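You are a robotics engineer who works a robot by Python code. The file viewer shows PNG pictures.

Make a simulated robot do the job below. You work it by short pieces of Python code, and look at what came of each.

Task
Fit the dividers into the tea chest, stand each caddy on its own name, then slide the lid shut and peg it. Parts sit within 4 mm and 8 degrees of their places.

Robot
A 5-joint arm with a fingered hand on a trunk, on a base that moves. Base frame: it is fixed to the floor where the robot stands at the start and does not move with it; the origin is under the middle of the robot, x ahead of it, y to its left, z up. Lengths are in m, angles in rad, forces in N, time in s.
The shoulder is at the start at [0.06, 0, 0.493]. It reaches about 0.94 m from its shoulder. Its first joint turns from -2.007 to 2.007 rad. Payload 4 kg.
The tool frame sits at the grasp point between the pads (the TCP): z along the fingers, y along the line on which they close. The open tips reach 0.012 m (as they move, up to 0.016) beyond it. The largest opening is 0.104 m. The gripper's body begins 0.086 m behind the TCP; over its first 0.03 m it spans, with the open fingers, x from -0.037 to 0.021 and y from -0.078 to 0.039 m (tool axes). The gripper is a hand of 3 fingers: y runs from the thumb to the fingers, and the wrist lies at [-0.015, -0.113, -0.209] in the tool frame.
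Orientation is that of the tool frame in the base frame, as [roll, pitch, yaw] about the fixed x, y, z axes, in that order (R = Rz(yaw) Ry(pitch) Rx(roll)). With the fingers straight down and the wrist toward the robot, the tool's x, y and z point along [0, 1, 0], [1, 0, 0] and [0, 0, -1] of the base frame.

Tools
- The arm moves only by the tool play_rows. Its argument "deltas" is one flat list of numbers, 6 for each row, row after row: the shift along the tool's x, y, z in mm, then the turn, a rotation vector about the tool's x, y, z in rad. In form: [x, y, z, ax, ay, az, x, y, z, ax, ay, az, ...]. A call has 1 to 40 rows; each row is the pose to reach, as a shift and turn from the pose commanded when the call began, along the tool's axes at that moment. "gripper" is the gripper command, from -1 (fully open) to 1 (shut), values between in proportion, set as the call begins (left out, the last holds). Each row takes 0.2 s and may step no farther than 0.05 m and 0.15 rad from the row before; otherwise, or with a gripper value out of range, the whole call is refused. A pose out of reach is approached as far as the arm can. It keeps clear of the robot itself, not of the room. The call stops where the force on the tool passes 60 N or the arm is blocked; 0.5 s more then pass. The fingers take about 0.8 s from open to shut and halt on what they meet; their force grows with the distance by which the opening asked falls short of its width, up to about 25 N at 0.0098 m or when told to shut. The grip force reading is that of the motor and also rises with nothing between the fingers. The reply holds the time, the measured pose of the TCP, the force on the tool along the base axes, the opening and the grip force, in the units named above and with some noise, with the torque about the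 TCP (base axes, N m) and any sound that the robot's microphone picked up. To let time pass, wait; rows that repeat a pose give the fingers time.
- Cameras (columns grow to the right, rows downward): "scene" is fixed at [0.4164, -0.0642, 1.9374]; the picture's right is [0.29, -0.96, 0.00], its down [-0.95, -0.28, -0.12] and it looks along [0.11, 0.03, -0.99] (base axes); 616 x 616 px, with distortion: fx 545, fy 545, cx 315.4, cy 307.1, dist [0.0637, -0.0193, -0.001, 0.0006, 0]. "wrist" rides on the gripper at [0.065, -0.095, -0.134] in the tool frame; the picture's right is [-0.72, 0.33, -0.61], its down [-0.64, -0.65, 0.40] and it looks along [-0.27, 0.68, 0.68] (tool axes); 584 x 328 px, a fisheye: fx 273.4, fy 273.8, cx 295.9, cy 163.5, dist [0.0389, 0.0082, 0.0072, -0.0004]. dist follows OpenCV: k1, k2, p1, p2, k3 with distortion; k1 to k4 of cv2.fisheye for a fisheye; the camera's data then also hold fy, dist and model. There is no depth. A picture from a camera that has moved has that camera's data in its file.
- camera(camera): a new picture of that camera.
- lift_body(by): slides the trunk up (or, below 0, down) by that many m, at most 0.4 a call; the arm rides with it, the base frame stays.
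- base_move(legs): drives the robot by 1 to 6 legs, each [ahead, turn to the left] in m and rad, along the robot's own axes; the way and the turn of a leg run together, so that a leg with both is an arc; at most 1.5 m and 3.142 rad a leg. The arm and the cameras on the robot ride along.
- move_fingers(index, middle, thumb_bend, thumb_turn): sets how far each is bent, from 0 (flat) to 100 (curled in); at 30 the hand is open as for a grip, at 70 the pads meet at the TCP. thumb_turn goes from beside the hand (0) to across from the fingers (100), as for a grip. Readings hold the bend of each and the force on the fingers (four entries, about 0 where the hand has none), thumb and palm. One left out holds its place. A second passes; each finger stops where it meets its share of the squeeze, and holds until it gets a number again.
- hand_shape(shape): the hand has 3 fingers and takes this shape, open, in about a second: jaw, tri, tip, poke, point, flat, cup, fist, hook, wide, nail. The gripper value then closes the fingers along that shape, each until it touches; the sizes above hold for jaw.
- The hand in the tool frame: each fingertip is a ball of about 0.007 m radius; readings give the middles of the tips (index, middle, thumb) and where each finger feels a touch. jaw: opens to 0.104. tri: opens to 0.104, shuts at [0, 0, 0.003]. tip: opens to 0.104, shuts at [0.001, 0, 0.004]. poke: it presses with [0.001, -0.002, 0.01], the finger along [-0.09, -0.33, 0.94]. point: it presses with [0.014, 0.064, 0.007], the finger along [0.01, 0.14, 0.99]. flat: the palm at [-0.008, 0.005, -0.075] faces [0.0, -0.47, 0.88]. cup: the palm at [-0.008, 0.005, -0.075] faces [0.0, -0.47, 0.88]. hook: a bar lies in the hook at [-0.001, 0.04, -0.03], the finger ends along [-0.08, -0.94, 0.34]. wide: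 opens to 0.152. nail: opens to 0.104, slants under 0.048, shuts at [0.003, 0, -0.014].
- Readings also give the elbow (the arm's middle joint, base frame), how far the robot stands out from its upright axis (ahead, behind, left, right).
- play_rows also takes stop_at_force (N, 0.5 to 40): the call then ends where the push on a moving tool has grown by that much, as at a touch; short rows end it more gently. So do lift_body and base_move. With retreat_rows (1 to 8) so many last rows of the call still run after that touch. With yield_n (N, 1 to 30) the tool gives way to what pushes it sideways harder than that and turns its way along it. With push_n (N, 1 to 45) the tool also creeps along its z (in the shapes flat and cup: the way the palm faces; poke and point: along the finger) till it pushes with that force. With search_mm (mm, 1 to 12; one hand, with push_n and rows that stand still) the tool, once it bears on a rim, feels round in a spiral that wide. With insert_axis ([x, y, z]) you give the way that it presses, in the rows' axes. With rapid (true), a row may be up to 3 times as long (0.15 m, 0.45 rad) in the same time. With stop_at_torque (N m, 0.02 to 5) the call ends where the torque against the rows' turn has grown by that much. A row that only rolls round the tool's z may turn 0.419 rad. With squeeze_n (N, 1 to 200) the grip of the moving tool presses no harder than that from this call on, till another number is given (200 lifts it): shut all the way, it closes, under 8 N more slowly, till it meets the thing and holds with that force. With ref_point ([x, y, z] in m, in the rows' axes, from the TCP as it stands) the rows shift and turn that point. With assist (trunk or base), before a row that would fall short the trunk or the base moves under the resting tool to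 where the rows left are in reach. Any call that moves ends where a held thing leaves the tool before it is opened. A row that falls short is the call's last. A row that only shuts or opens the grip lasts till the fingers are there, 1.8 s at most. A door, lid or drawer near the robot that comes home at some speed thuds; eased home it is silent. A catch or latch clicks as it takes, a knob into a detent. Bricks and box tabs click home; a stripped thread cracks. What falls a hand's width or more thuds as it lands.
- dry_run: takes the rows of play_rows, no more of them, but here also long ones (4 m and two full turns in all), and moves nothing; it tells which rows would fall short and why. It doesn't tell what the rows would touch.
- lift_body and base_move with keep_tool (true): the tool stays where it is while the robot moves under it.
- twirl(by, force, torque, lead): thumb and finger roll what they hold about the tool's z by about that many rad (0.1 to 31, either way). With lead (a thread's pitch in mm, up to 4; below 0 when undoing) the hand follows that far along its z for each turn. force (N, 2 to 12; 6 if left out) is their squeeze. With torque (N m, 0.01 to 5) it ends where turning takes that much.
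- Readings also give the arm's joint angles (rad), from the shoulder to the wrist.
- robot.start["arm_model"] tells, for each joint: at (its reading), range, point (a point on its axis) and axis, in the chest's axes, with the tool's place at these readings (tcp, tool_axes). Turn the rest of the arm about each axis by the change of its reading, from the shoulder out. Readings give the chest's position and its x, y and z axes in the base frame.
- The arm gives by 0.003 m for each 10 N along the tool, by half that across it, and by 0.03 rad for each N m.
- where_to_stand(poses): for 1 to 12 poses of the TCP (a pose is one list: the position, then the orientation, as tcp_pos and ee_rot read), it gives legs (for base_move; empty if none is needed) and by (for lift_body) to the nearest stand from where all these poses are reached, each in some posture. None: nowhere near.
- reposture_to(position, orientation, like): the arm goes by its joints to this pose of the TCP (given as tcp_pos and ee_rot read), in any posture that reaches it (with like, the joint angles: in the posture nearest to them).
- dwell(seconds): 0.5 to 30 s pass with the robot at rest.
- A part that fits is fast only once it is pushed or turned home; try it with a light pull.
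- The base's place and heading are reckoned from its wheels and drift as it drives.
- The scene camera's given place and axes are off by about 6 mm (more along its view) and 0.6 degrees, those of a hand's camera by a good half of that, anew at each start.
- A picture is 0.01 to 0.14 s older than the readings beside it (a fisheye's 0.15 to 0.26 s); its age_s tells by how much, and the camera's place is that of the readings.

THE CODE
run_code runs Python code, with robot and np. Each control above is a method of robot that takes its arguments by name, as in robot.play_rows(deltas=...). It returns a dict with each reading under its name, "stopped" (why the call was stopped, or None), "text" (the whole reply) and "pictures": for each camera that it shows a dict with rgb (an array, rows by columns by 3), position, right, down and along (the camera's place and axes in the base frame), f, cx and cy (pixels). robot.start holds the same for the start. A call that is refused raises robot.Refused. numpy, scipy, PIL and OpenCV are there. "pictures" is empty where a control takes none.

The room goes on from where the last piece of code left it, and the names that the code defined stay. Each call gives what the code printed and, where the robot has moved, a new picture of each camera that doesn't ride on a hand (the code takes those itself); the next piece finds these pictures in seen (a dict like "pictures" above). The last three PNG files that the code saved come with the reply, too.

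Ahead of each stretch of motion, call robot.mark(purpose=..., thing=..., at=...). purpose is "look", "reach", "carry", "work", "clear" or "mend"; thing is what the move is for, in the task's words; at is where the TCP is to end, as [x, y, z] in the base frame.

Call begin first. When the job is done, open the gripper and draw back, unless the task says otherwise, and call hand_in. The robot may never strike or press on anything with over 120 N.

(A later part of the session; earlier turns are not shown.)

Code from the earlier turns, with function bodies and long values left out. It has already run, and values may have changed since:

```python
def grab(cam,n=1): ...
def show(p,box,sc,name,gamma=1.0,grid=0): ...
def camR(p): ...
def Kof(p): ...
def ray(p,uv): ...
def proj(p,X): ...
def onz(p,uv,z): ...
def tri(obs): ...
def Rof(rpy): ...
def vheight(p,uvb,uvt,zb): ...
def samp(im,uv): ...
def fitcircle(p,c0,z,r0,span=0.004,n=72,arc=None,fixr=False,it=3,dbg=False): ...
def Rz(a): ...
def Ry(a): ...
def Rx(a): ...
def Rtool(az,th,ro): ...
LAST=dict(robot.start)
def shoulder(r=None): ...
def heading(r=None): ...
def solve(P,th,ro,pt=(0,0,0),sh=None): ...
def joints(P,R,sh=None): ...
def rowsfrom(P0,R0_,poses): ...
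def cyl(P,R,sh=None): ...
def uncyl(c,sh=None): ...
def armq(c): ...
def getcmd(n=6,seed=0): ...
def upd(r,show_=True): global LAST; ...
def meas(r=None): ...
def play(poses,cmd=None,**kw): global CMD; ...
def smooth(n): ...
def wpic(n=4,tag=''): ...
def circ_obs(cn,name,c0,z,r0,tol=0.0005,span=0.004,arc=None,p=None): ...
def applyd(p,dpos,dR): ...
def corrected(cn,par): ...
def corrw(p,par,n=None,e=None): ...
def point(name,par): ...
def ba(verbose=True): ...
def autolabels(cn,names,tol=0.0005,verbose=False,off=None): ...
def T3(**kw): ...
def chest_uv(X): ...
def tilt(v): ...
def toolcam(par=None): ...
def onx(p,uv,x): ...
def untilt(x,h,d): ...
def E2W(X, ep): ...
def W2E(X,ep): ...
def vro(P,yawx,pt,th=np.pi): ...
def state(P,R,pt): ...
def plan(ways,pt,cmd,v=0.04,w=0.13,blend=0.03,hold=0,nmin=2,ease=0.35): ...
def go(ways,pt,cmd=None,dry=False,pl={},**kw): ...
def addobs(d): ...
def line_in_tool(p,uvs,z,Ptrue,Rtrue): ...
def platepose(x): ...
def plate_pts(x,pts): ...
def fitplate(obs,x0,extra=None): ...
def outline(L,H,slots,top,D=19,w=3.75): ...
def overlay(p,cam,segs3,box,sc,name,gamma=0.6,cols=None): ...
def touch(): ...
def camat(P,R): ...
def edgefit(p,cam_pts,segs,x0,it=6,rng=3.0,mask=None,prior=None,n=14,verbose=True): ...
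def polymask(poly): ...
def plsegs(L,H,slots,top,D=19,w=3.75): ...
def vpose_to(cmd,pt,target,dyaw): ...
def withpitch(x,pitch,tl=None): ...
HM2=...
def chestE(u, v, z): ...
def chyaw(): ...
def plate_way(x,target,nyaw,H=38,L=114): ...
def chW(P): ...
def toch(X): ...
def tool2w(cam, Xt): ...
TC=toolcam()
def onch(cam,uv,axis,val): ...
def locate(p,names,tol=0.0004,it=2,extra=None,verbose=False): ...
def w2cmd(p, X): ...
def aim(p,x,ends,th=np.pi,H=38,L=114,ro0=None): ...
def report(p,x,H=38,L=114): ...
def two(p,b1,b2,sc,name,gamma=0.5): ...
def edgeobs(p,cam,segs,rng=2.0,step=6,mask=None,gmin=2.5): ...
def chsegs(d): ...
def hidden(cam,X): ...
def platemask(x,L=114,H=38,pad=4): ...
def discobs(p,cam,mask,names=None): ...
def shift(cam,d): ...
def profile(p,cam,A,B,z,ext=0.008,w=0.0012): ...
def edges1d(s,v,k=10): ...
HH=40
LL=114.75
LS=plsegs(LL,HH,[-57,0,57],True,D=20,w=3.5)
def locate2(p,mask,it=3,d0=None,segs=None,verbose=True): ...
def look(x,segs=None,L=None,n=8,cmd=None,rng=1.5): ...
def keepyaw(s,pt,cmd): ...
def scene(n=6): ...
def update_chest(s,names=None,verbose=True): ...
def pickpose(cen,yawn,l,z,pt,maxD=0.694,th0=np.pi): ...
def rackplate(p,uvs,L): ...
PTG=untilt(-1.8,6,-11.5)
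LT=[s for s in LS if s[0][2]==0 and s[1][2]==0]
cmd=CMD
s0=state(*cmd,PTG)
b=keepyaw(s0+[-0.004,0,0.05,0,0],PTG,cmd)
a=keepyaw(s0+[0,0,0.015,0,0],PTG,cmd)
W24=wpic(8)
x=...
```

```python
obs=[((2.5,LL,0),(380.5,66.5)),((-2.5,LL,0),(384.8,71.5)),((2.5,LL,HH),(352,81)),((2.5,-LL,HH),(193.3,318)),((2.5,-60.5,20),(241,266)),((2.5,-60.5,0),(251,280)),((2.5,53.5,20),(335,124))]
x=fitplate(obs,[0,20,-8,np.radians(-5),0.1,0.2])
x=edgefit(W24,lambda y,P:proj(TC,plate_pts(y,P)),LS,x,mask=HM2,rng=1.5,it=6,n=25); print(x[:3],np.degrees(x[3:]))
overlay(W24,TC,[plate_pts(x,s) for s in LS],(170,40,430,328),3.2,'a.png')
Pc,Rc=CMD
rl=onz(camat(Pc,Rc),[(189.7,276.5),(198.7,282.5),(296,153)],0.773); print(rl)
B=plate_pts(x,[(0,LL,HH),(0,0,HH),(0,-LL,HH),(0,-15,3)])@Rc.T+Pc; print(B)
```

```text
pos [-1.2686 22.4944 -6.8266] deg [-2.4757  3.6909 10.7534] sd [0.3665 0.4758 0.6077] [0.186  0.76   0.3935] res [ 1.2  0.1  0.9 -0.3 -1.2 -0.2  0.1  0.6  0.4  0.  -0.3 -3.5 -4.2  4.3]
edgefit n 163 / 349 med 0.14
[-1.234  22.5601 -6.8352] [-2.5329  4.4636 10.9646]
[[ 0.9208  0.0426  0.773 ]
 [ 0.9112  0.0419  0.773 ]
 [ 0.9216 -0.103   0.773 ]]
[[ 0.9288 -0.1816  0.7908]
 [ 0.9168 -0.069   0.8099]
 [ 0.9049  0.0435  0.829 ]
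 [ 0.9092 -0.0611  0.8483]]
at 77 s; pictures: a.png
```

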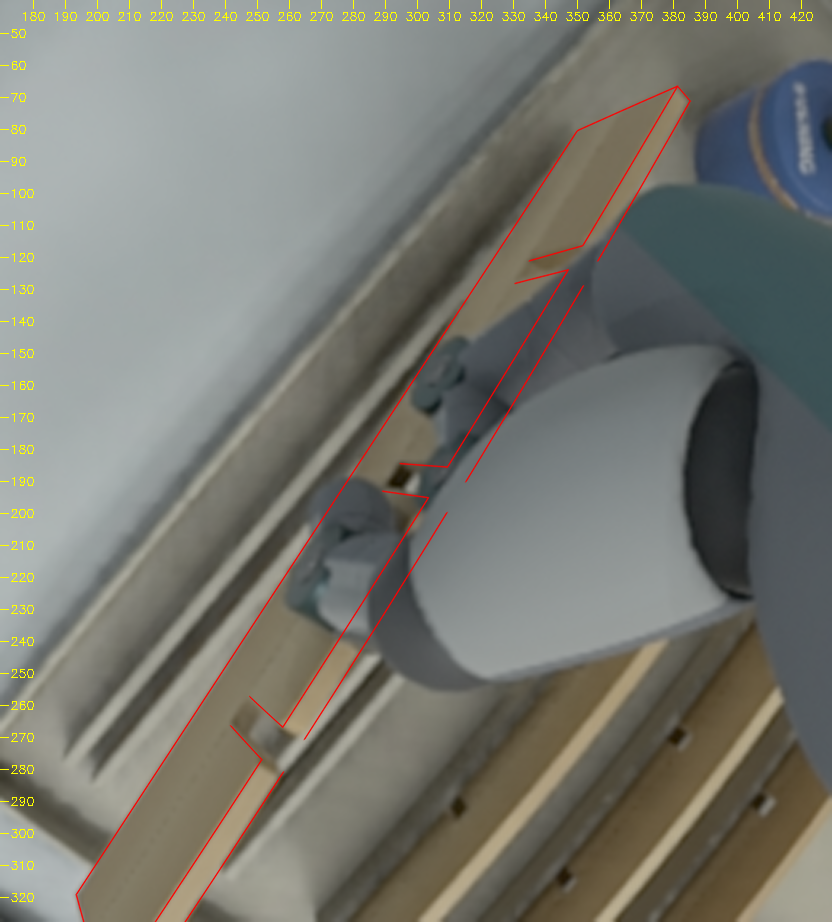

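```python
def align(cmd,x,pivT,x0r,slope,y0,zlow,L=LL,th=None,dy_=0.0,sh=0):
    "state that puts the plate's bottom edge on the line x=x0r+slope*(y0-y), low corner at zlow"
    Pc,Rc=cmd; j=joints(Pc,Rc); th=j['th'] if th is None else th; ro=j['ro']; tg=Pc+Rc@pivT+[0,dy_,0]; Bt=plate_pts(x,[(0,L,HH),(0,-L,HH)])
    for i in range(8):
        P,R,_=solve(tg,th,ro,pivT); B=Bt@R.T+P
        ro-=np.arctan(slope)-np.arctan2(B[0,0]-B[1,0],B[1,1]-B[0,1])
        P,R,_=solve(tg,th,ro,pivT); B=Bt@R.T+P; tg=tg+[x0r+slope*(y0-B[0,1])-B[0,0]+sh,0,zlow-B[:,2].min()]
    return np.r_[tg,th,ro]
piv=np.array([0,-16,3.]); pivT=plate_pts(x,[piv])[0]
w=align(CMD,x,pivT,0.916,0.0255,0.042,0.779); print(w)
robot.mark(purpose='mend',thing='second long divider',at=list(solve(w[:3],w[3],w[4],pivT)[0]))
go([w],pivT,cmd=CMD,pl=dict(v=0.012,hold=2)); print(tilt(LAST['fingertips']),touch())
W25=wpic(8); W25['cmd']=CMD
show(W25,(170,40,430,328),3.6,'a.png',0.6,10);
```

```text
[ 0.9117 -0.0601  0.8377  3.0352  1.4984]
stop: None | t 77.5 tcp [0.9139, -0.0536, 0.8315] [-2.504, -0.107, -0.054] F [-1.1, 0.6, -0.3] T [0.0, 0.02, -0.01] w 0.0369 gf 1.3
   bend [100.0, 76.0, 74.0, 94.0] ff [0.0, 1.4, 0.0, 0.0, 1.4, 0.1] tips [[0.0049, -0.004, -0.0576], [-0.0102, -0.0032, -0.0077], [0.0082, 0.0042, -0.007]] q [0.126, 1.239, 0.0, 0.585, 0.0, 1.211, 1.501] chest [0.1324, 0.0008, 1.0408]
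    {'mean force': [0.3, 0.12, -0.34], 'touch': [None, [-0.0033, -0.0043, -0.0083], [0.0005, 0.0002, -0.0085]], "joints allow a turn about the tool's z of": [0.0, 0.0]}
[[  4.9     31.4705 -48.4084]
 [-10.2      2.0784  -8.0753]
 [  8.2      7.567   -3.0628]] [None, array([-3.3,  1.6, -9.2]), array([ 0.5,  5.3, -6.7])]
at 78 s; pictures: scene, a.png
```

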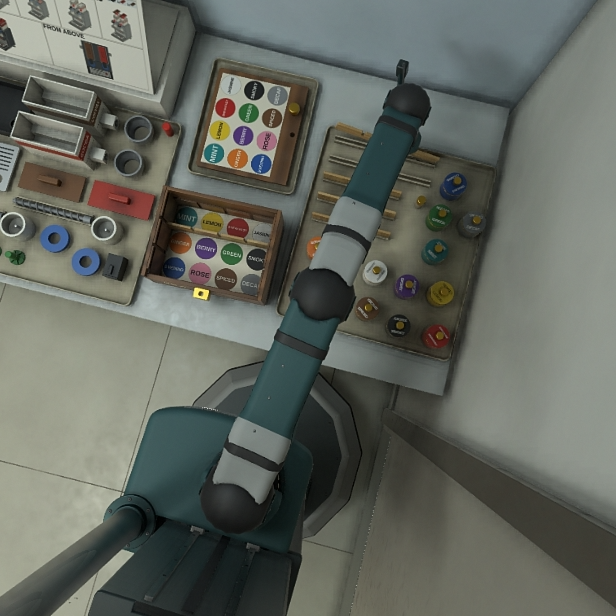

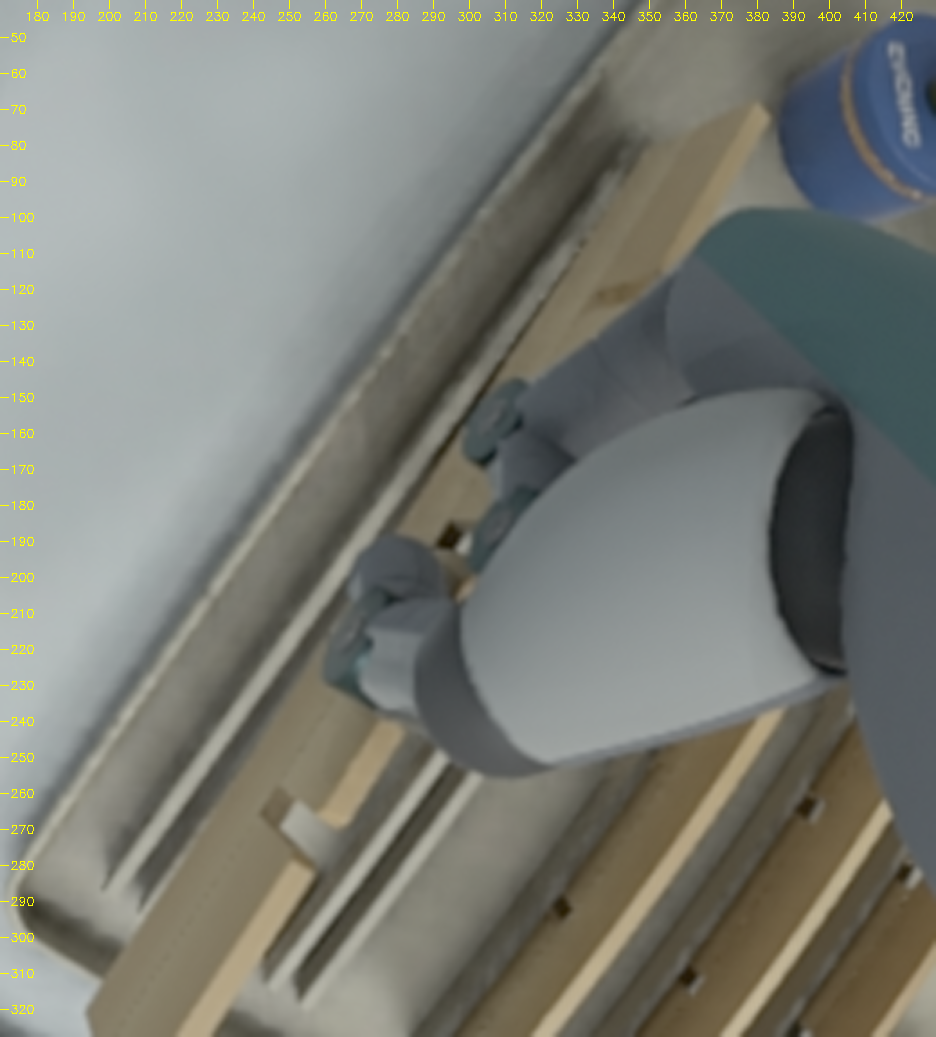

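```python
x=edgefit(W25,lambda y,P:proj(TC,plate_pts(y,P)),LS,x,mask=HM2,rng=1.5,it=6,n=25); print(x[:3],np.degrees(x[3:]))
Pc,Rc=CMD; rl=onz(camat(Pc,Rc),[(199.7,287),(208.8,292.5)],0.773); x0r=rl[:,0].mean(); y0=rl[:,1].mean(); print(rl)
B=plate_pts(x,[(0,LL,HH),(0,-LL,HH)])@Rc.T+Pc; print(B,B[:,0]-(x0r+0.0255*(y0-B[:,1])))
pivT=plate_pts(x,[piv])[0]; ways=[]; p0=np.degrees(x[5]); t0=np.degrees(x[4])
ways.append(align(CMD,x,pivT,x0r,0.0255,y0,0.774))
for pit,tl in [(p0,t0),(p0*.66,t0),(p0*.33,t0-1),(0.9,t0-3)]:
    y=withpitch(x,np.radians(pit),np.radians(tl)); ways.append(align(CMD,y,pivT,x0r,0.0255,y0,0.7625))
ways.append(ways[-1]+[0,0,-0.0025,0,0]); print(np.array(ways))
go(ways,pivT,cmd=CMD,pl=dict(v=0.006,hold=1,blend=0.002,ease=0.8),stop_at_force=5); print(tilt(LAST['fingertips']),touch())
W26=wpic(8); W26['cmd']=getcmd()[:2]
x=edgefit(W26,lambda y,P:proj(TC,plate_pts(y,P)),LT,[-1.5,22,-11,y[3],np.radians(2),np.radians(0.9)],mask=HM2,rng=2.5,it=6,n=25,prior=lambda z:[(z[4]-0.03)*50,(z[5]-0.016)*100,(z[2]+11)*.2]); print(x[:3],np.degrees(x[3:]))
overlay(W26,TC,[plate_pts(x,s) for s in LT],(170,40,430,328),3.2,'a.png')
```

```text
edgefit n 164 / 349 med 0.18
[-1.1313 22.8197 -6.8873] [-2.3667  4.3374 11.7183]
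[[0.9206 0.0407 0.773 ]
 [0.9114 0.0405 0.773 ]]
[[ 0.9216 -0.1817  0.7776]
 [ 0.9161  0.0436  0.8208]] [-0.      0.0002]
[[ 0.9118 -0.0603  0.8343  3.0352  1.4975]
 [ 0.9118 -0.0603  0.8228  3.0352  1.4975]
 [ 0.9118 -0.0603  0.8142  3.0352  1.4843]
 [ 0.9125 -0.0603  0.8057  3.0352  1.4707]
 [ 0.9138 -0.0603  0.7992  3.0352  1.4618]
 [ 0.9138 -0.0603  0.7967  3.0352  1.4618]]
stop: None | t 79.9 tcp [0.9161, -0.0542, 0.7919] [-2.507, -0.107, -0.022] F [1.2, 0.6, 2.6] T [-0.04, 0.04, 0.11] w 0.0362 gf 4.8
   bend [100.0, 76.0, 74.0, 94.0] ff [4.4, 4.0, 0.1, 0.0, 1.7, 0.0] tips [[0.0057, -0.0065, -0.057], [-0.0095, -0.0054, -0.0056], [0.0082, 0.0042, -0.007]] q [0.127, 1.325, 0.0, 0.532, 0.0, 1.18, 1.463] chest [0.1322, 0.0008, 1.0408]
    {'touch': [[0.0019, 0.022, -0.0327], [-0.0035, 0.015, -0.0121], [0.0008, -0.0025, -0.0111]], "joints allow a turn about the tool's z of": [0.0, 0.0]}
[[  5.7     29.1128 -49.4337]
 [ -9.5     -0.9424  -7.7222]
 [  8.2      7.567   -3.0628]] [array([  1.9,  37.2, -12.9]), array([-3.5, 19.3, -0.6]), array([  0.8,   4.7, -10.4])]
edgefit n 74 / 174 med 0.05
[ -1.3604  21.7142 -10.3272] [-2.3076  1.7561  0.8904]
at 80 s; pictures: scene, a.png
```

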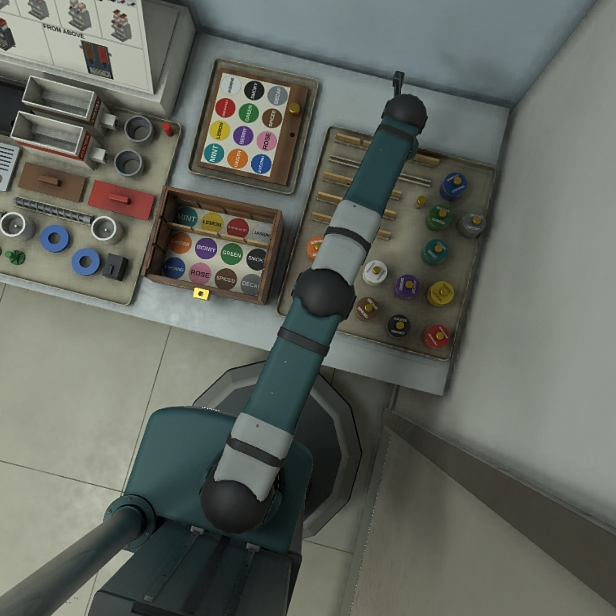

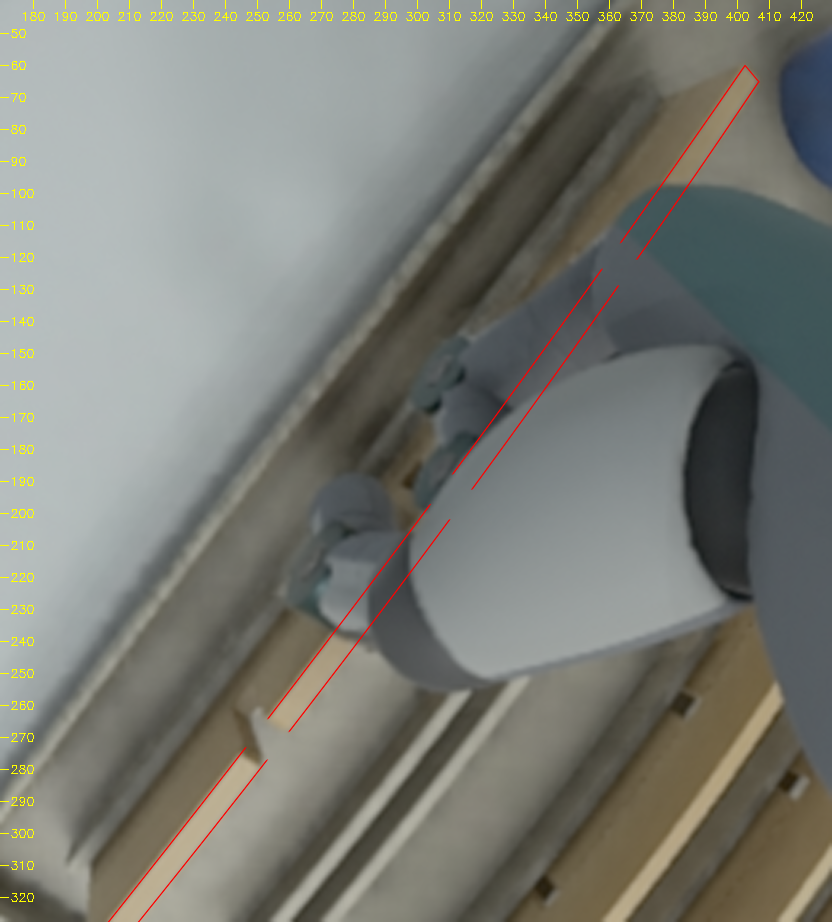

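```python
upd(robot.move_fingers(thumb_bend=74,thumb_turn=100)); print(tilt(LAST['fingertips']),touch())
```

```text
stop: None | t 81.2 tcp [0.9155, -0.0555, 0.7903] [-2.507, -0.105, -0.021] F [2.7, -0.8, 0.1] T [0.0, 0.03, 0.13] w 0.0379 gf 2.5
   bend [100.0, 76.0, 75.0, 92.0] ff [2.9, 0.8, 0.0, 0.1, 0.0, 0.0] tips [[0.005, -0.0051, -0.0582], [-0.0105, -0.0047, -0.007], [0.0107, 0.0065, -0.0074]] q [0.127, 1.326, 0.0, 0.529, 0.0, 1.18, 1.463] chest [0.1324, 0.0007, 1.0408]
    {'mean force': [2.04, -0.37, 1.36], 'touch': [[0.0019, 0.022, -0.0345], [-0.0038, -0.0047, -0.0072], None]}
[[  5.      30.9531 -49.5496]
 [-10.5      0.4592  -8.419 ]
 [ 10.7      9.6446  -1.998 ]] [array([  1.9,  38.3, -14.3]), array([-3.8,  0.6, -8.6]), None]
at 81 s; pictures: scene
```

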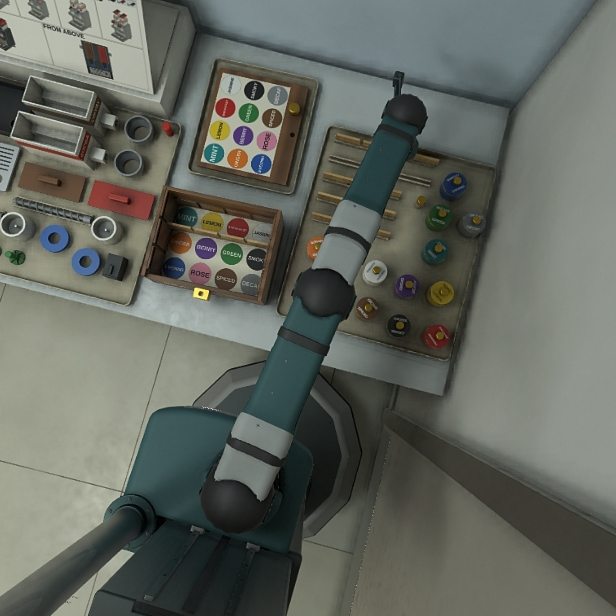

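```python
upd(robot.move_fingers(thumb_bend=71,thumb_turn=100)); print(tilt(LAST['fingertips']),touch())
W27=wpic(6); show(W27,(240,130,360,260),6,'a.png',0.55,10);
```

```text
stop: None | t 82.3 tcp [0.9158, -0.0559, 0.7904] [-2.507, -0.105, -0.023] F [1.7, -2.1, 0.1] T [0.03, 0.07, -0.01] w 0.0414 gf 2.8
   bend [100.0, 76.0, 44.0, 95.0] ff [0.6, 1.4, 0.0, 0.0, 3.7, 0.1] tips [[0.0041, -0.0051, -0.058], [-0.0105, -0.0047, -0.007], [0.007, -0.0076, -0.0018]] q [0.127, 1.326, 0.0, 0.529, 0.0, 1.182, 1.464] chest [0.1326, 0.0006, 1.0408]
    {'mean force': [2.76, -1.14, -0.19], 'touch': [[0.0022, 0.0221, -0.034], [-0.004, -0.0054, -0.007], [0.0011, -0.0129, -0.006]]}
[[  4.1     30.8327 -49.3898]
 [-10.5      0.4592  -8.419 ]
 [  7.      -4.9863  -6.0114]] [array([  2.2,  38.1, -13.9]), array([-4. , -0.1, -8.8]), array([  1.1,  -6.7, -12.6])]
at 82 s; pictures: scene, a.png
```

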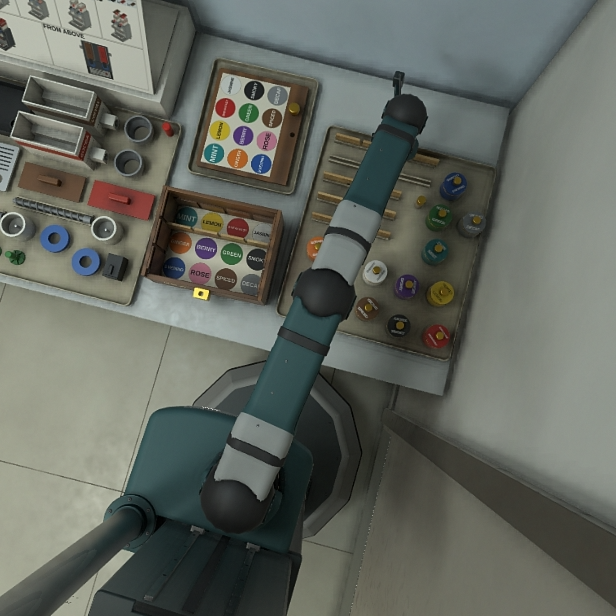

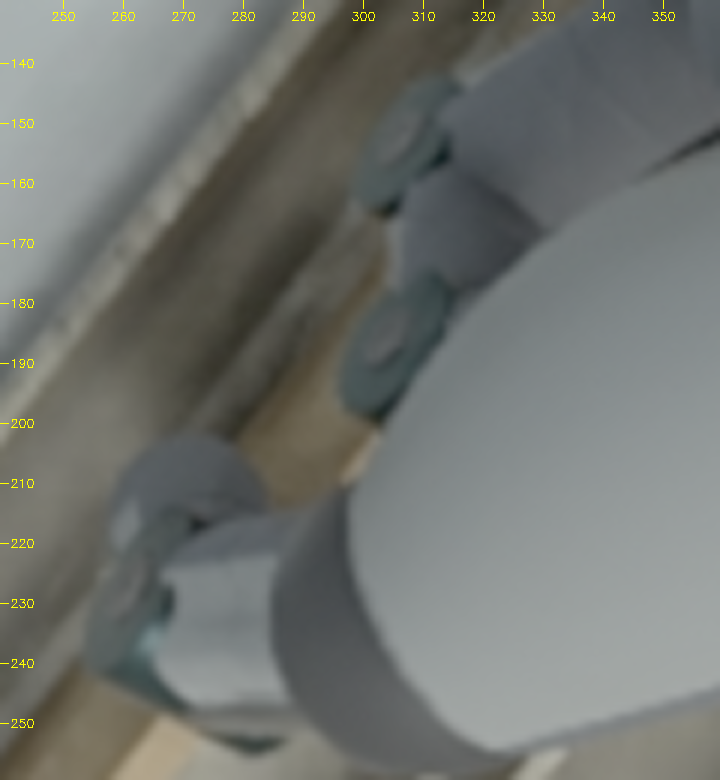

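```python
cmd=getcmd()[:2]; s0=state(*cmd,PTG)
a=keepyaw(s0+[0.001,0,0.014,0,0],PTG,cmd); b=keepyaw(s0+[0.0,0,0.03,0,0],PTG,cmd)
robot.mark(purpose='carry',thing='second long divider',at=list(solve(b[:3],b[3],b[4],PTG)[0]))
go([a,b],PTG,cmd=cmd,pl=dict(v=0.01,blend=0.004,hold=2,ease=0.15)); print(tilt(LAST['fingertips']),touch())
W28=wpic(8); W28['cmd']=CMD
x=edgefit(W28,lambda y,P:proj(TC,plate_pts(y,P)),LS,[-1.5,21.7,-11.5,np.radians(-2.8),np.radians(3.5),np.radians(0.5)],mask=HM2,rng=2.5,it=8,n=25); print(x[:3],np.degrees(x[3:]))
overlay(W28,TC,[plate_pts(x,s) for s in LS],(170,40,430,328),3.2,'a.png')
```

```text
stop: None | t 84.0 tcp [0.9159, -0.0544, 0.8197] [-2.507, -0.107, -0.022] F [0.9, -0.2, -1.5] T [0.01, 0.01, 0.0] w 0.041 gf 6.7
   bend [100.0, 77.0, 43.0, 96.0] ff [0.2, 7.0, 0.0, 0.0, 6.9, 0.1] tips [[0.0061, -0.0045, -0.0578], [-0.0105, -0.0068, -0.0079], [0.0057, -0.0081, -0.0023]] q [0.126, 1.281, 0.0, 0.536, 0.0, 1.218, 1.464] chest [0.1323, 0.0008, 1.0408]
    {'mean force': [0.32, 0.55, -0.11], 'touch': [None, [-0.0049, -0.0088, -0.005], [-0.0001, -0.0106, -0.0053]], "joints allow a turn about the tool's z of": [0.0, 0.0]}
[[  6.1     31.1915 -48.869 ]
 [-10.5     -0.6763 -10.4016]
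 [  5.7     -5.0847  -6.7116]] [None, array([-4.9, -4. , -9.3]), array([ -0.1,  -5.3, -10.6])]
edgefit n 115 / 349 med 0.39
[ -1.3165  21.6239 -12.9927] [-2.6531  4.3778 -1.1321]
at 84 s; pictures: scene, a.png
```

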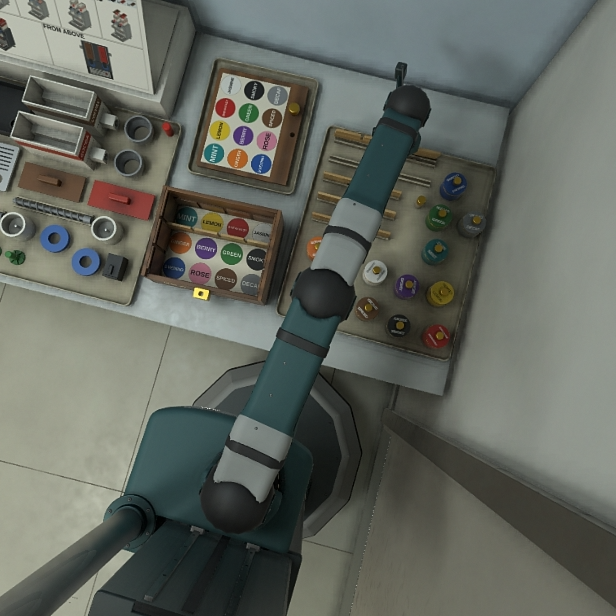

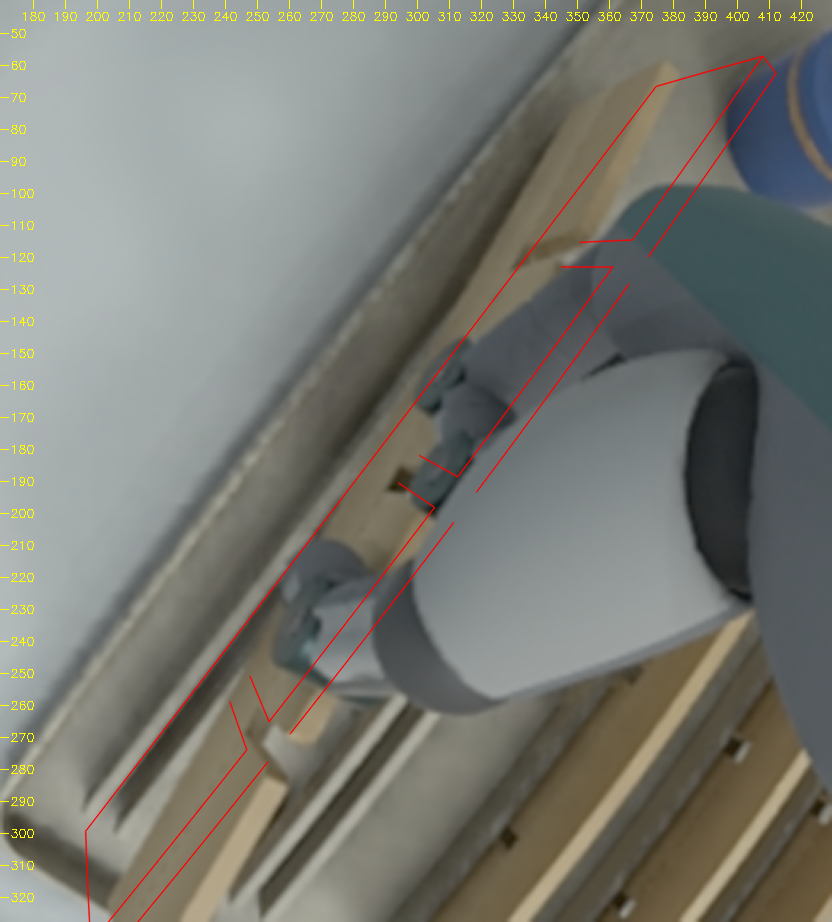

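```python
obs=[((2.5,LL,0),(377.5,58.5)),((-2.5,LL,0),(382.5,63.5)),((2.5,LL,HH),(346,77)),((2.5,-60.5,20),(246,269)),((2.5,-60.5,0),(253.5,280.5)),((-2.5,-60.5,0),(259.5,284)),((2.5,53.5,20),(329.5,123.5)),((2.5,3.5,20),(295,185))]
x=fitplate(obs,[0,20,-8,np.radians(-7),0.1,0.15])
x=edgefit(W28,lambda y,P:proj(TC,plate_pts(y,P)),LS,x,mask=HM2,rng=1.5,it=6,n=25); print(x[:3],np.degrees(x[3:]))
overlay(W28,TC,[plate_pts(x,s) for s in LS],(170,40,430,328),3.2,'a.png')
Pc,Rc=CMD; B=plate_pts(x,[(0,LL,HH),(0,0,HH),(0,-LL,HH),(0,-25,3)])@Rc.T+Pc; print(B,B[:,0]-(x0r+0.0255*(y0-B[:,1])))
c,R=platepose(x); tp=tilt(LAST['fingertips']); print((tp-c*1000)@R,[ (t-c*1000)@R for t in touch() if t is not None])
```

```text
pos [  0.6613  22.6233 -10.6268] deg [-5.7858  1.124  10.9469] sd [0.6085 0.5246 1.2148] [0.4244 0.9339 0.8186] res [-0.   0.4 -0.5 -0.2  2.1 -0.8 -1.1  1.1 -0.1 -0.3  1.2 -0.1 -0.2  1.7  0.1 -0.6]
edgefit n 182 / 349 med 0.15
[-0.1877 21.8386 -8.9395] [-6.6051  2.3293  8.8822]
[[ 0.9333 -0.183   0.7752]
 [ 0.9198 -0.07    0.7901]
 [ 0.9063  0.043   0.805 ]
 [ 0.9121 -0.0507  0.8296]] [ 0.0116  0.001  -0.0097 -0.0062]
[[  6.7887   3.7663 -40.7566]
 [ -7.5883 -23.5428   1.8858]
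 [  8.8476 -25.355    6.5835]] [array([ -1.6928, -25.9612,   3.6223]), array([  3.2736, -26.8613,   2.6506])]
at 84 s; pictures: a.png
```

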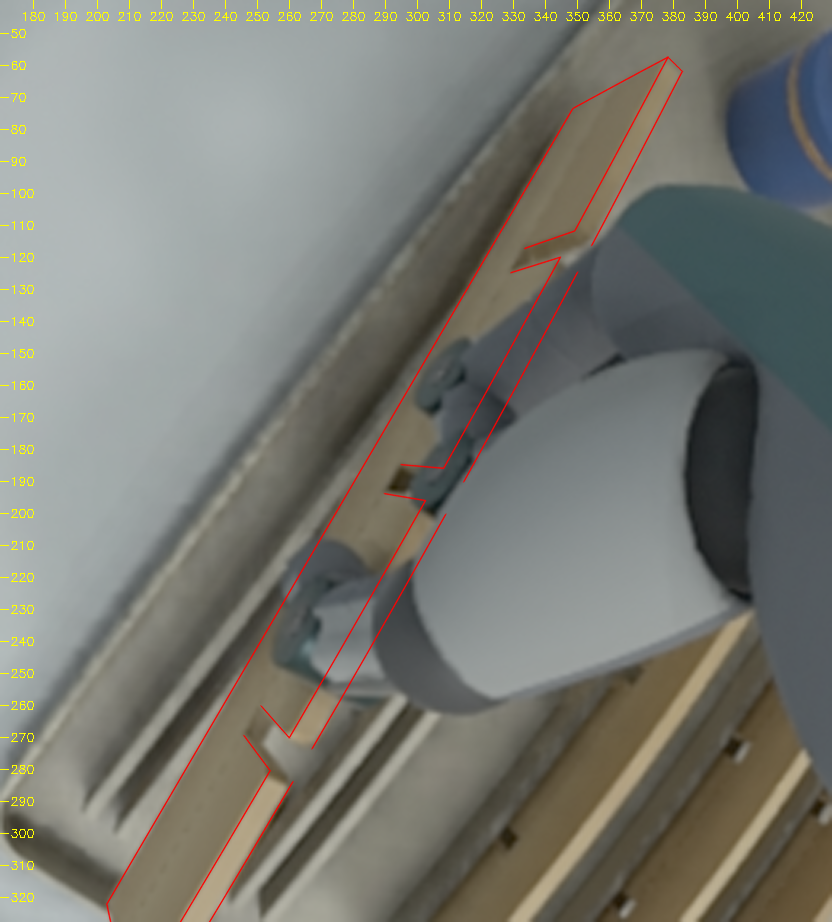

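```python
rl=onz(camat(*W25['cmd']),[(245.7,314),(254.5,318.3)],0.773); print(rl)
x1r=0.870; y1=0.041
piv=np.array([0,-26,3.]); pivT=plate_pts(x,[piv])[0]
s0=state(*CMD,pivT)
w=align(CMD,x,pivT,x1r,0.0255,y1,0.7785,th=np.pi); print(w)
a=s0+[-0.004,0,0.008,0,0]; b=w+[0.004,0,0.005,0,0]
robot.mark(purpose='mend',thing='second long divider',at=list(solve(w[:3],w[3],w[4],pivT)[0]))
go([a,b,w],pivT,cmd=CMD,pl=dict(v=0.016,hold=3,blend=0.006)); print(tilt(LAST['fingertips']),touch())
W29=wpic(8); W29['cmd']=CMD
x=edgefit(W29,lambda y,P:proj(TC,plate_pts(y,P)),LS,x,mask=HM2,rng=1.5,it=6,n=25); print(x[:3],np.degrees(x[3:]))
overlay(W29,TC,[plate_pts(x,s) for s in LS],(170,40,430,328),3.6,'a.png')
```

```text
[[0.8728 0.0401 0.773 ]
 [0.8636 0.0396 0.773 ]]
[ 0.8708 -0.0497  0.8367  3.1416  1.534 ]
stop: None | t 85.7 tcp [0.8742, -0.0543, 0.8276] [-2.495, -0.004, -0.098] F [0.0, -0.8, -0.6] T [0.0, -0.01, -0.04] w 0.0411 gf 7.2
   bend [100.0, 77.0, 43.0, 96.0] ff [0.1, 6.9, 0.0, 0.0, 6.9, 0.1] tips [[0.0061, -0.0045, -0.0578], [-0.0104, -0.0082, -0.009], [0.0057, -0.0081, -0.0023]] q [0.133, 1.131, 0.0, 0.801, 0.0, 1.206, 1.534] chest [0.1323, 0.0008, 1.0408]
    {'mean force': [0.1, -0.02, -0.43], 'touch': [None, [-0.0059, -0.0109, -0.0066], [-0.0002, -0.011, -0.006]], "joints allow a turn about the tool's z of": [0.175, -0.175]}
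[[  6.1     31.1915 -48.869 ]
 [-10.4     -1.1324 -12.1226]
 [  5.7     -5.0847  -6.7116]] [None, array([ -5.9,  -4.7, -11.8]), array([ -0.2,  -5.2, -11.4])]
edgefit n 145 / 349 med 0.49
[  2.5919  24.9964 -15.8545] [-5.6656  2.9709 12.1703]
at 86 s; pictures: scene, a.png
```

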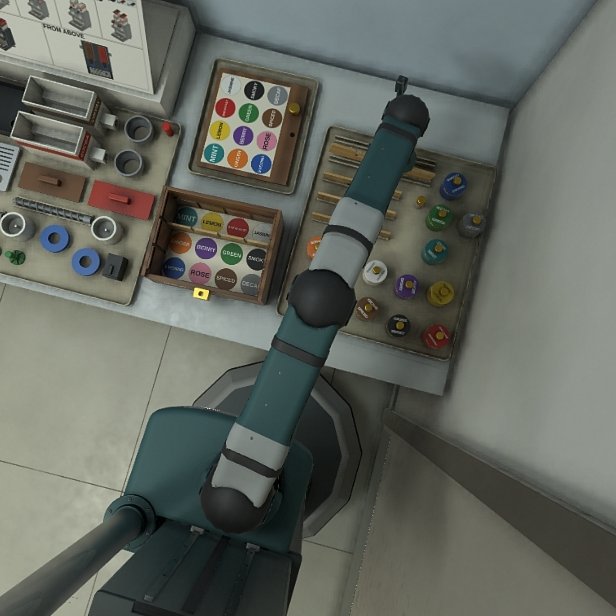

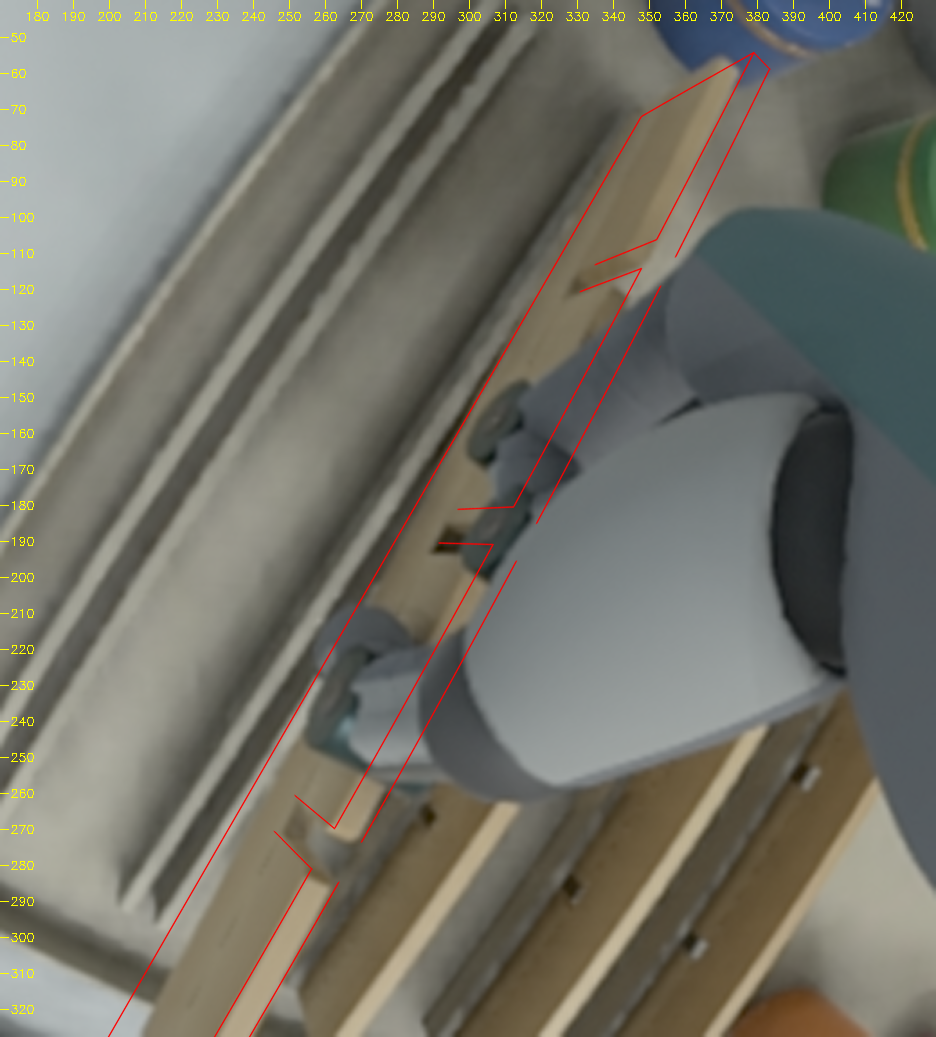

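```python
obs=[((2.5,LL,0),(370.5,55.5)),((-2.5,LL,0),(375.3,60.7)),((2.5,LL,HH),(343.5,73)),((2.5,-60.5,20),(247.5,272)),((2.5,-60.5,0),(256,282)),((-2.5,-60.5,0),(263,285.5)),((2.5,53.5,20),(326,122.5)),((2.5,-3.5,20),(289.5,193.5))]
x=fitplate(obs,[0,20,-8,np.radians(-8),0.03,0.17])
x=edgefit(W29,lambda y,P:proj(TC,plate_pts(y,P)),LS,x,mask=HM2,rng=1.5,it=6,n=25); print(x[:3],np.degrees(x[3:]))
overlay(W29,TC,[plate_pts(x,s) for s in LS],(190,40,400,328),3.6,'a.png')
Pc,Rc=CMD; rl=onz(camat(Pc,Rc),[(204.2,293),(213,297.5)],0.773); x1r=rl[:,0].mean(); y1=rl[:,1].mean(); print(rl)
B=plate_pts(x,[(0,LL,HH),(0,0,HH),(0,-LL,HH),(0,-25,3)])@Rc.T+Pc; print(B,B[:,0]-(x1r+0.0255*(y1-B[:,1])))
```

```text
pos [  1.5674  22.5673 -10.6495] deg [-8.1706  0.5524 11.7708] sd [0.4842 0.396  0.8757] [0.2926 0.829  0.6175] res [ 0.6 -0.3  0.5 -1.3 -0.7  1.1 -0.1  0.2 -0.1 -0.2  0.5 -0.3 -0.3  1.1 -0.4  0.1]
edgefit n 180 / 349 med 0.17
[ 1.6085 22.3388 -9.3403] [-8.7868 -0.7222 10.8667]
[[0.8721 0.0427 0.773 ]
 [0.8633 0.0427 0.773 ]]
[[ 0.8783 -0.1816  0.7752]
 [ 0.8721 -0.0691  0.7968]
 [ 0.866   0.0435  0.8184]
 [ 0.8717 -0.0515  0.8379]] [ 0.0049  0.0016 -0.0017  0.0015]
at 86 s; pictures: a.png
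```

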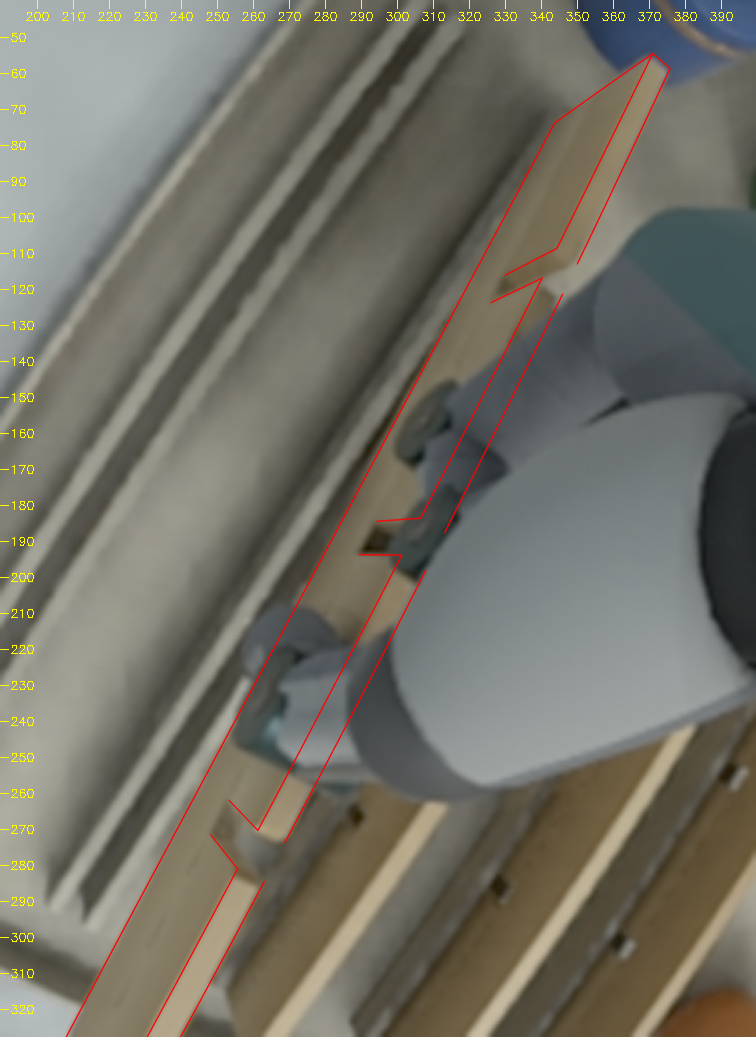

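```python
pivT=plate_pts(x,[piv])[0]; p0=np.degrees(x[5]); t0=np.degrees(x[4])
w0=align(CMD,x,pivT,x1r,0.0255,y1,0.7765,sh=-0.0003); ways=[align(CMD,x,pivT,x1r,0.0255,y1,0.768,sh=-0.0003)]
for pit,yw in [(p0,np.degrees(x[3])),(p0*.66,-7),(p0*.33,-4.5),(0,-2.5)]:
    y=x.copy(); y[3]=np.radians(yw); y[5]=np.radians(pit); y[:3]+=tilt(pivT-plate_pts(y,[piv])[0])[0]; ways.append(align(CMD,y,pivT,x1r,0.0255,y1,0.7625))
print(np.array(ways))
rows=plan([w0],pivT,CMD,nmin=2,hold=1); rows+=plan(ways,pivT,rows[-1],v=0.006,hold=1,blend=0.002,ease=0.7)
play(rows,CMD,stop_at_force=6); print(tilt(LAST['fingertips']),touch())
W30=wpic(8); W30['cmd']=getcmd()[:2]
show(W30,(170,40,430,328),3.2,'a.png',0.6,10);
```

```text
[[ 0.8703 -0.0505  0.8309  3.1416  1.5636]
 [ 0.8706 -0.0505  0.8254  3.1416  1.5636]
 [ 0.8706 -0.0505  0.8168  3.1416  1.5328]
 [ 0.8706 -0.0505  0.8082  3.1416  1.4893]
 [ 0.8706 -0.0505  0.7995  3.1416  1.4547]]
stop: None | t 88.4 tcp [0.8742, -0.0546, 0.7909] [-2.496, -0.003, -0.018] F [-0.5, 1.0, 5.2] T [-0.07, 0.04, -0.03] w 0.0412 gf 7.6
   bend [100.0, 79.0, 68.0, 96.0] ff [1.4, 8.0, 0.0, 0.1, 6.1, 0.0] tips [[0.0061, -0.0045, -0.0578], [-0.0097, -0.0099, -0.0122], [0.0061, -0.0061, -0.0021]] q [0.136, 1.204, 0.0, 0.763, 0.0, 1.175, 1.452] chest [0.1317, 0.0009, 1.0409]
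    {'touch': [[0.0013, 0.0218, -0.0336], [-0.0052, -0.0068, -0.0104], [-0.0001, -0.012, -0.0061]], "joints allow a turn about the tool's z of": [0.175, 0.0]}
[[  6.1     31.1915 -48.869 ]
 [ -9.7     -0.5642 -15.7013]
 [  6.1     -3.6078  -5.3482]] [array([  1.3,  37.6, -13.7]), array([ -5.2,   0.8, -12.4]), array([ -0.1,  -5.9, -12.1])]
at 88 s; pictures: scene, a.png
```

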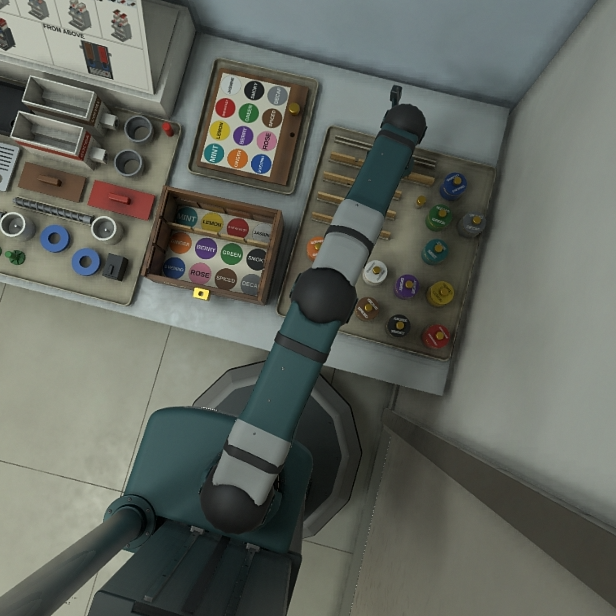

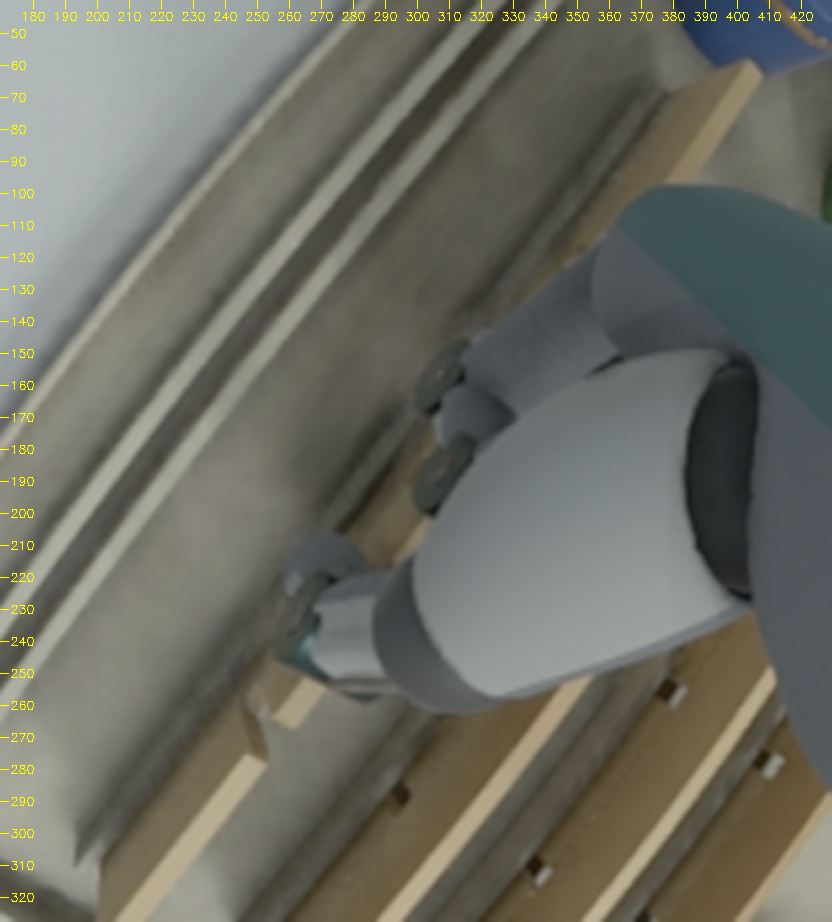

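```python
upd(robot.move_fingers(middle=75.5,thumb_bend=76,thumb_turn=86)); print(tilt(LAST['fingertips']),touch())
cmd=W30['cmd']; s0=state(*cmd,PTG)
g=keepyaw(s0+[0.0,0,-0.003,0,0],PTG,cmd); g[4]-=np.radians(0.7)
go([g],PTG,cmd=cmd,pl=dict(v=0.004,hold=2),stop_at_force=8); print(tilt(LAST['fingertips']),touch())
W31=wpic(8); W31['cmd']=getcmd()[:2]
x=edgefit(W31,lambda y,P:proj(TC,plate_pts(y,P)),LT,[-2,22,-15,np.radians(-1.7),0,0],mask=HM2,rng=2.5,it=6,n=25,prior=lambda z:[(z[4]-0.0)*50,(z[5])*100,(z[2]+15)*.1]); print(x[:3],np.degrees(x[3:]))
overlay(W31,TC,[plate_pts(x,s) for s in LT],(170,40,430,328),3,'a.png')
```

```text
stop: None | t 89.7 tcp [0.8723, -0.0555, 0.788] [-2.495, 0.002, -0.014] F [-0.4, -0.1, 0.0] T [-0.07, 0.01, 0.13] w 0.0383 gf 5.1
   bend [100.0, 79.0, 84.0, 86.0] ff [4.1, 5.0, 0.0, 0.1, 0.0, 0.1] tips [[0.0061, -0.0045, -0.0578], [-0.0104, -0.0127, -0.0116], [0.0188, 0.0119, -0.0104]] q [0.136, 1.206, 0.0, 0.768, 0.0, 1.169, 1.447] chest [0.1322, 0.0008, 1.0408]
    {'mean force': [-0.86, 0.21, 1.5], 'touch': [[0.0012, 0.0204, -0.0367], [-0.004, -0.0115, -0.011], None]}
[[  6.1     31.1915 -48.869 ]
 [-10.4     -3.1615 -16.9073]
 [ 18.8     15.7626  -1.1441]] [array([  1.2,  38.4, -17. ]), array([ -4. ,  -2.6, -15.7]), None]
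stop: None | t 91.0 tcp [0.8734, -0.0546, 0.7863] [-2.496, 0.001, -0.002] F [-0.8, 0.2, 0.3] T [0.04, -0.02, 0.12] w 0.0378 gf 4.6
   bend [100.0, 79.0, 84.0, 87.0] ff [3.6, 5.2, 0.0, 0.1, 0.0, 0.0] tips [[0.0071, -0.004, -0.0594], [-0.0089, -0.012, -0.0123], [0.0176, 0.0132, -0.0104]] q [0.134, 1.21, 0.0, 0.768, 0.0, 1.166, 1.438] chest [0.1322, 0.0008, 1.0408]
    {'mean force': [-1.31, -0.06, 0.14], 'touch': [[0.0015, 0.0217, -0.0373], [-0.0043, -0.0122, -0.0119], None], "joints allow a turn about the tool's z of": [0.175, 0.0]}
[[  7.1     32.5537 -49.8459]
 [ -8.9     -2.1811 -17.045 ]
 [ 17.6     16.8009  -0.3617]] [array([  1.5,  39.8, -16.7]), array([ -4.3,  -2.6, -16.8]), None]
edgefit n 73 / 174 med 0.03
[ -2.194   23.6027 -15.0541] [-1.4111  0.0009 -0.0041]
at 91 s; pictures: scene, a.png
```

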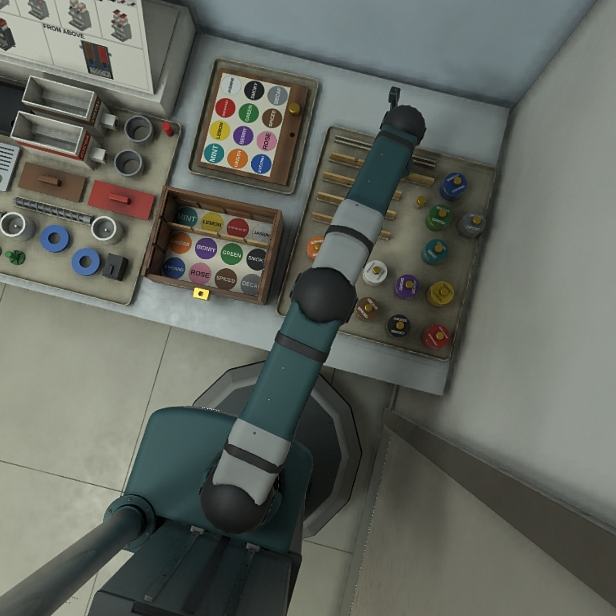

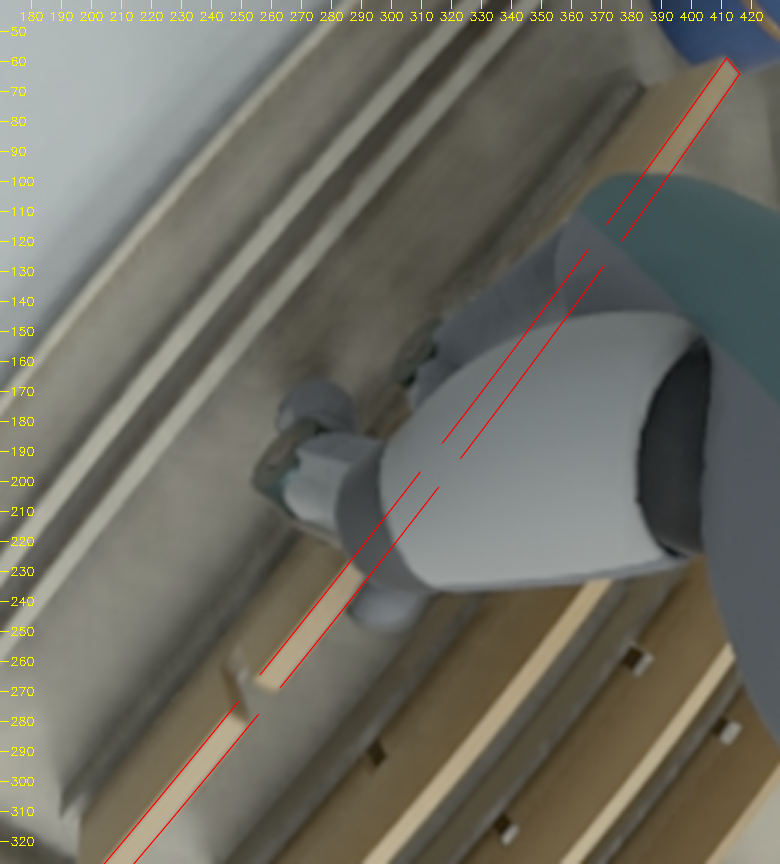

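```python
upd(robot.move_fingers(thumb_bend=76,thumb_turn=100)); print(tilt(LAST['fingertips']),touch())
```

```text
stop: None | t 92.5 tcp [0.8735, -0.0546, 0.7861] [-2.496, 0.001, -0.002] F [-1.7, 0.8, 0.0] T [-0.02, 0.01, 0.0] w 0.0377 gf 0.6
   bend [99.0, 72.0, 69.0, 94.0] ff [0.0, 1.3, 0.0, 0.0, 0.0, 0.0] tips [[0.0044, -0.0065, -0.0562], [-0.0115, 0.0025, -0.0002], [0.0079, -0.0016, -0.0031]] q [0.134, 1.21, 0.0, 0.766, 0.0, 1.166, 1.438] chest [0.1323, 0.0008, 1.0408]
    {'mean force': [-1.2, 0.0, 0.25], 'touch': [None, [-0.0088, 0.0201, -0.0033], None]}
[[  4.4     28.6313 -48.7948]
 [-11.5      2.1169   1.3448]
 [  7.9      0.5878  -3.4387]] [None, array([-8.8, 18. ,  9.5]), None]
at 93 s; pictures: scene
```

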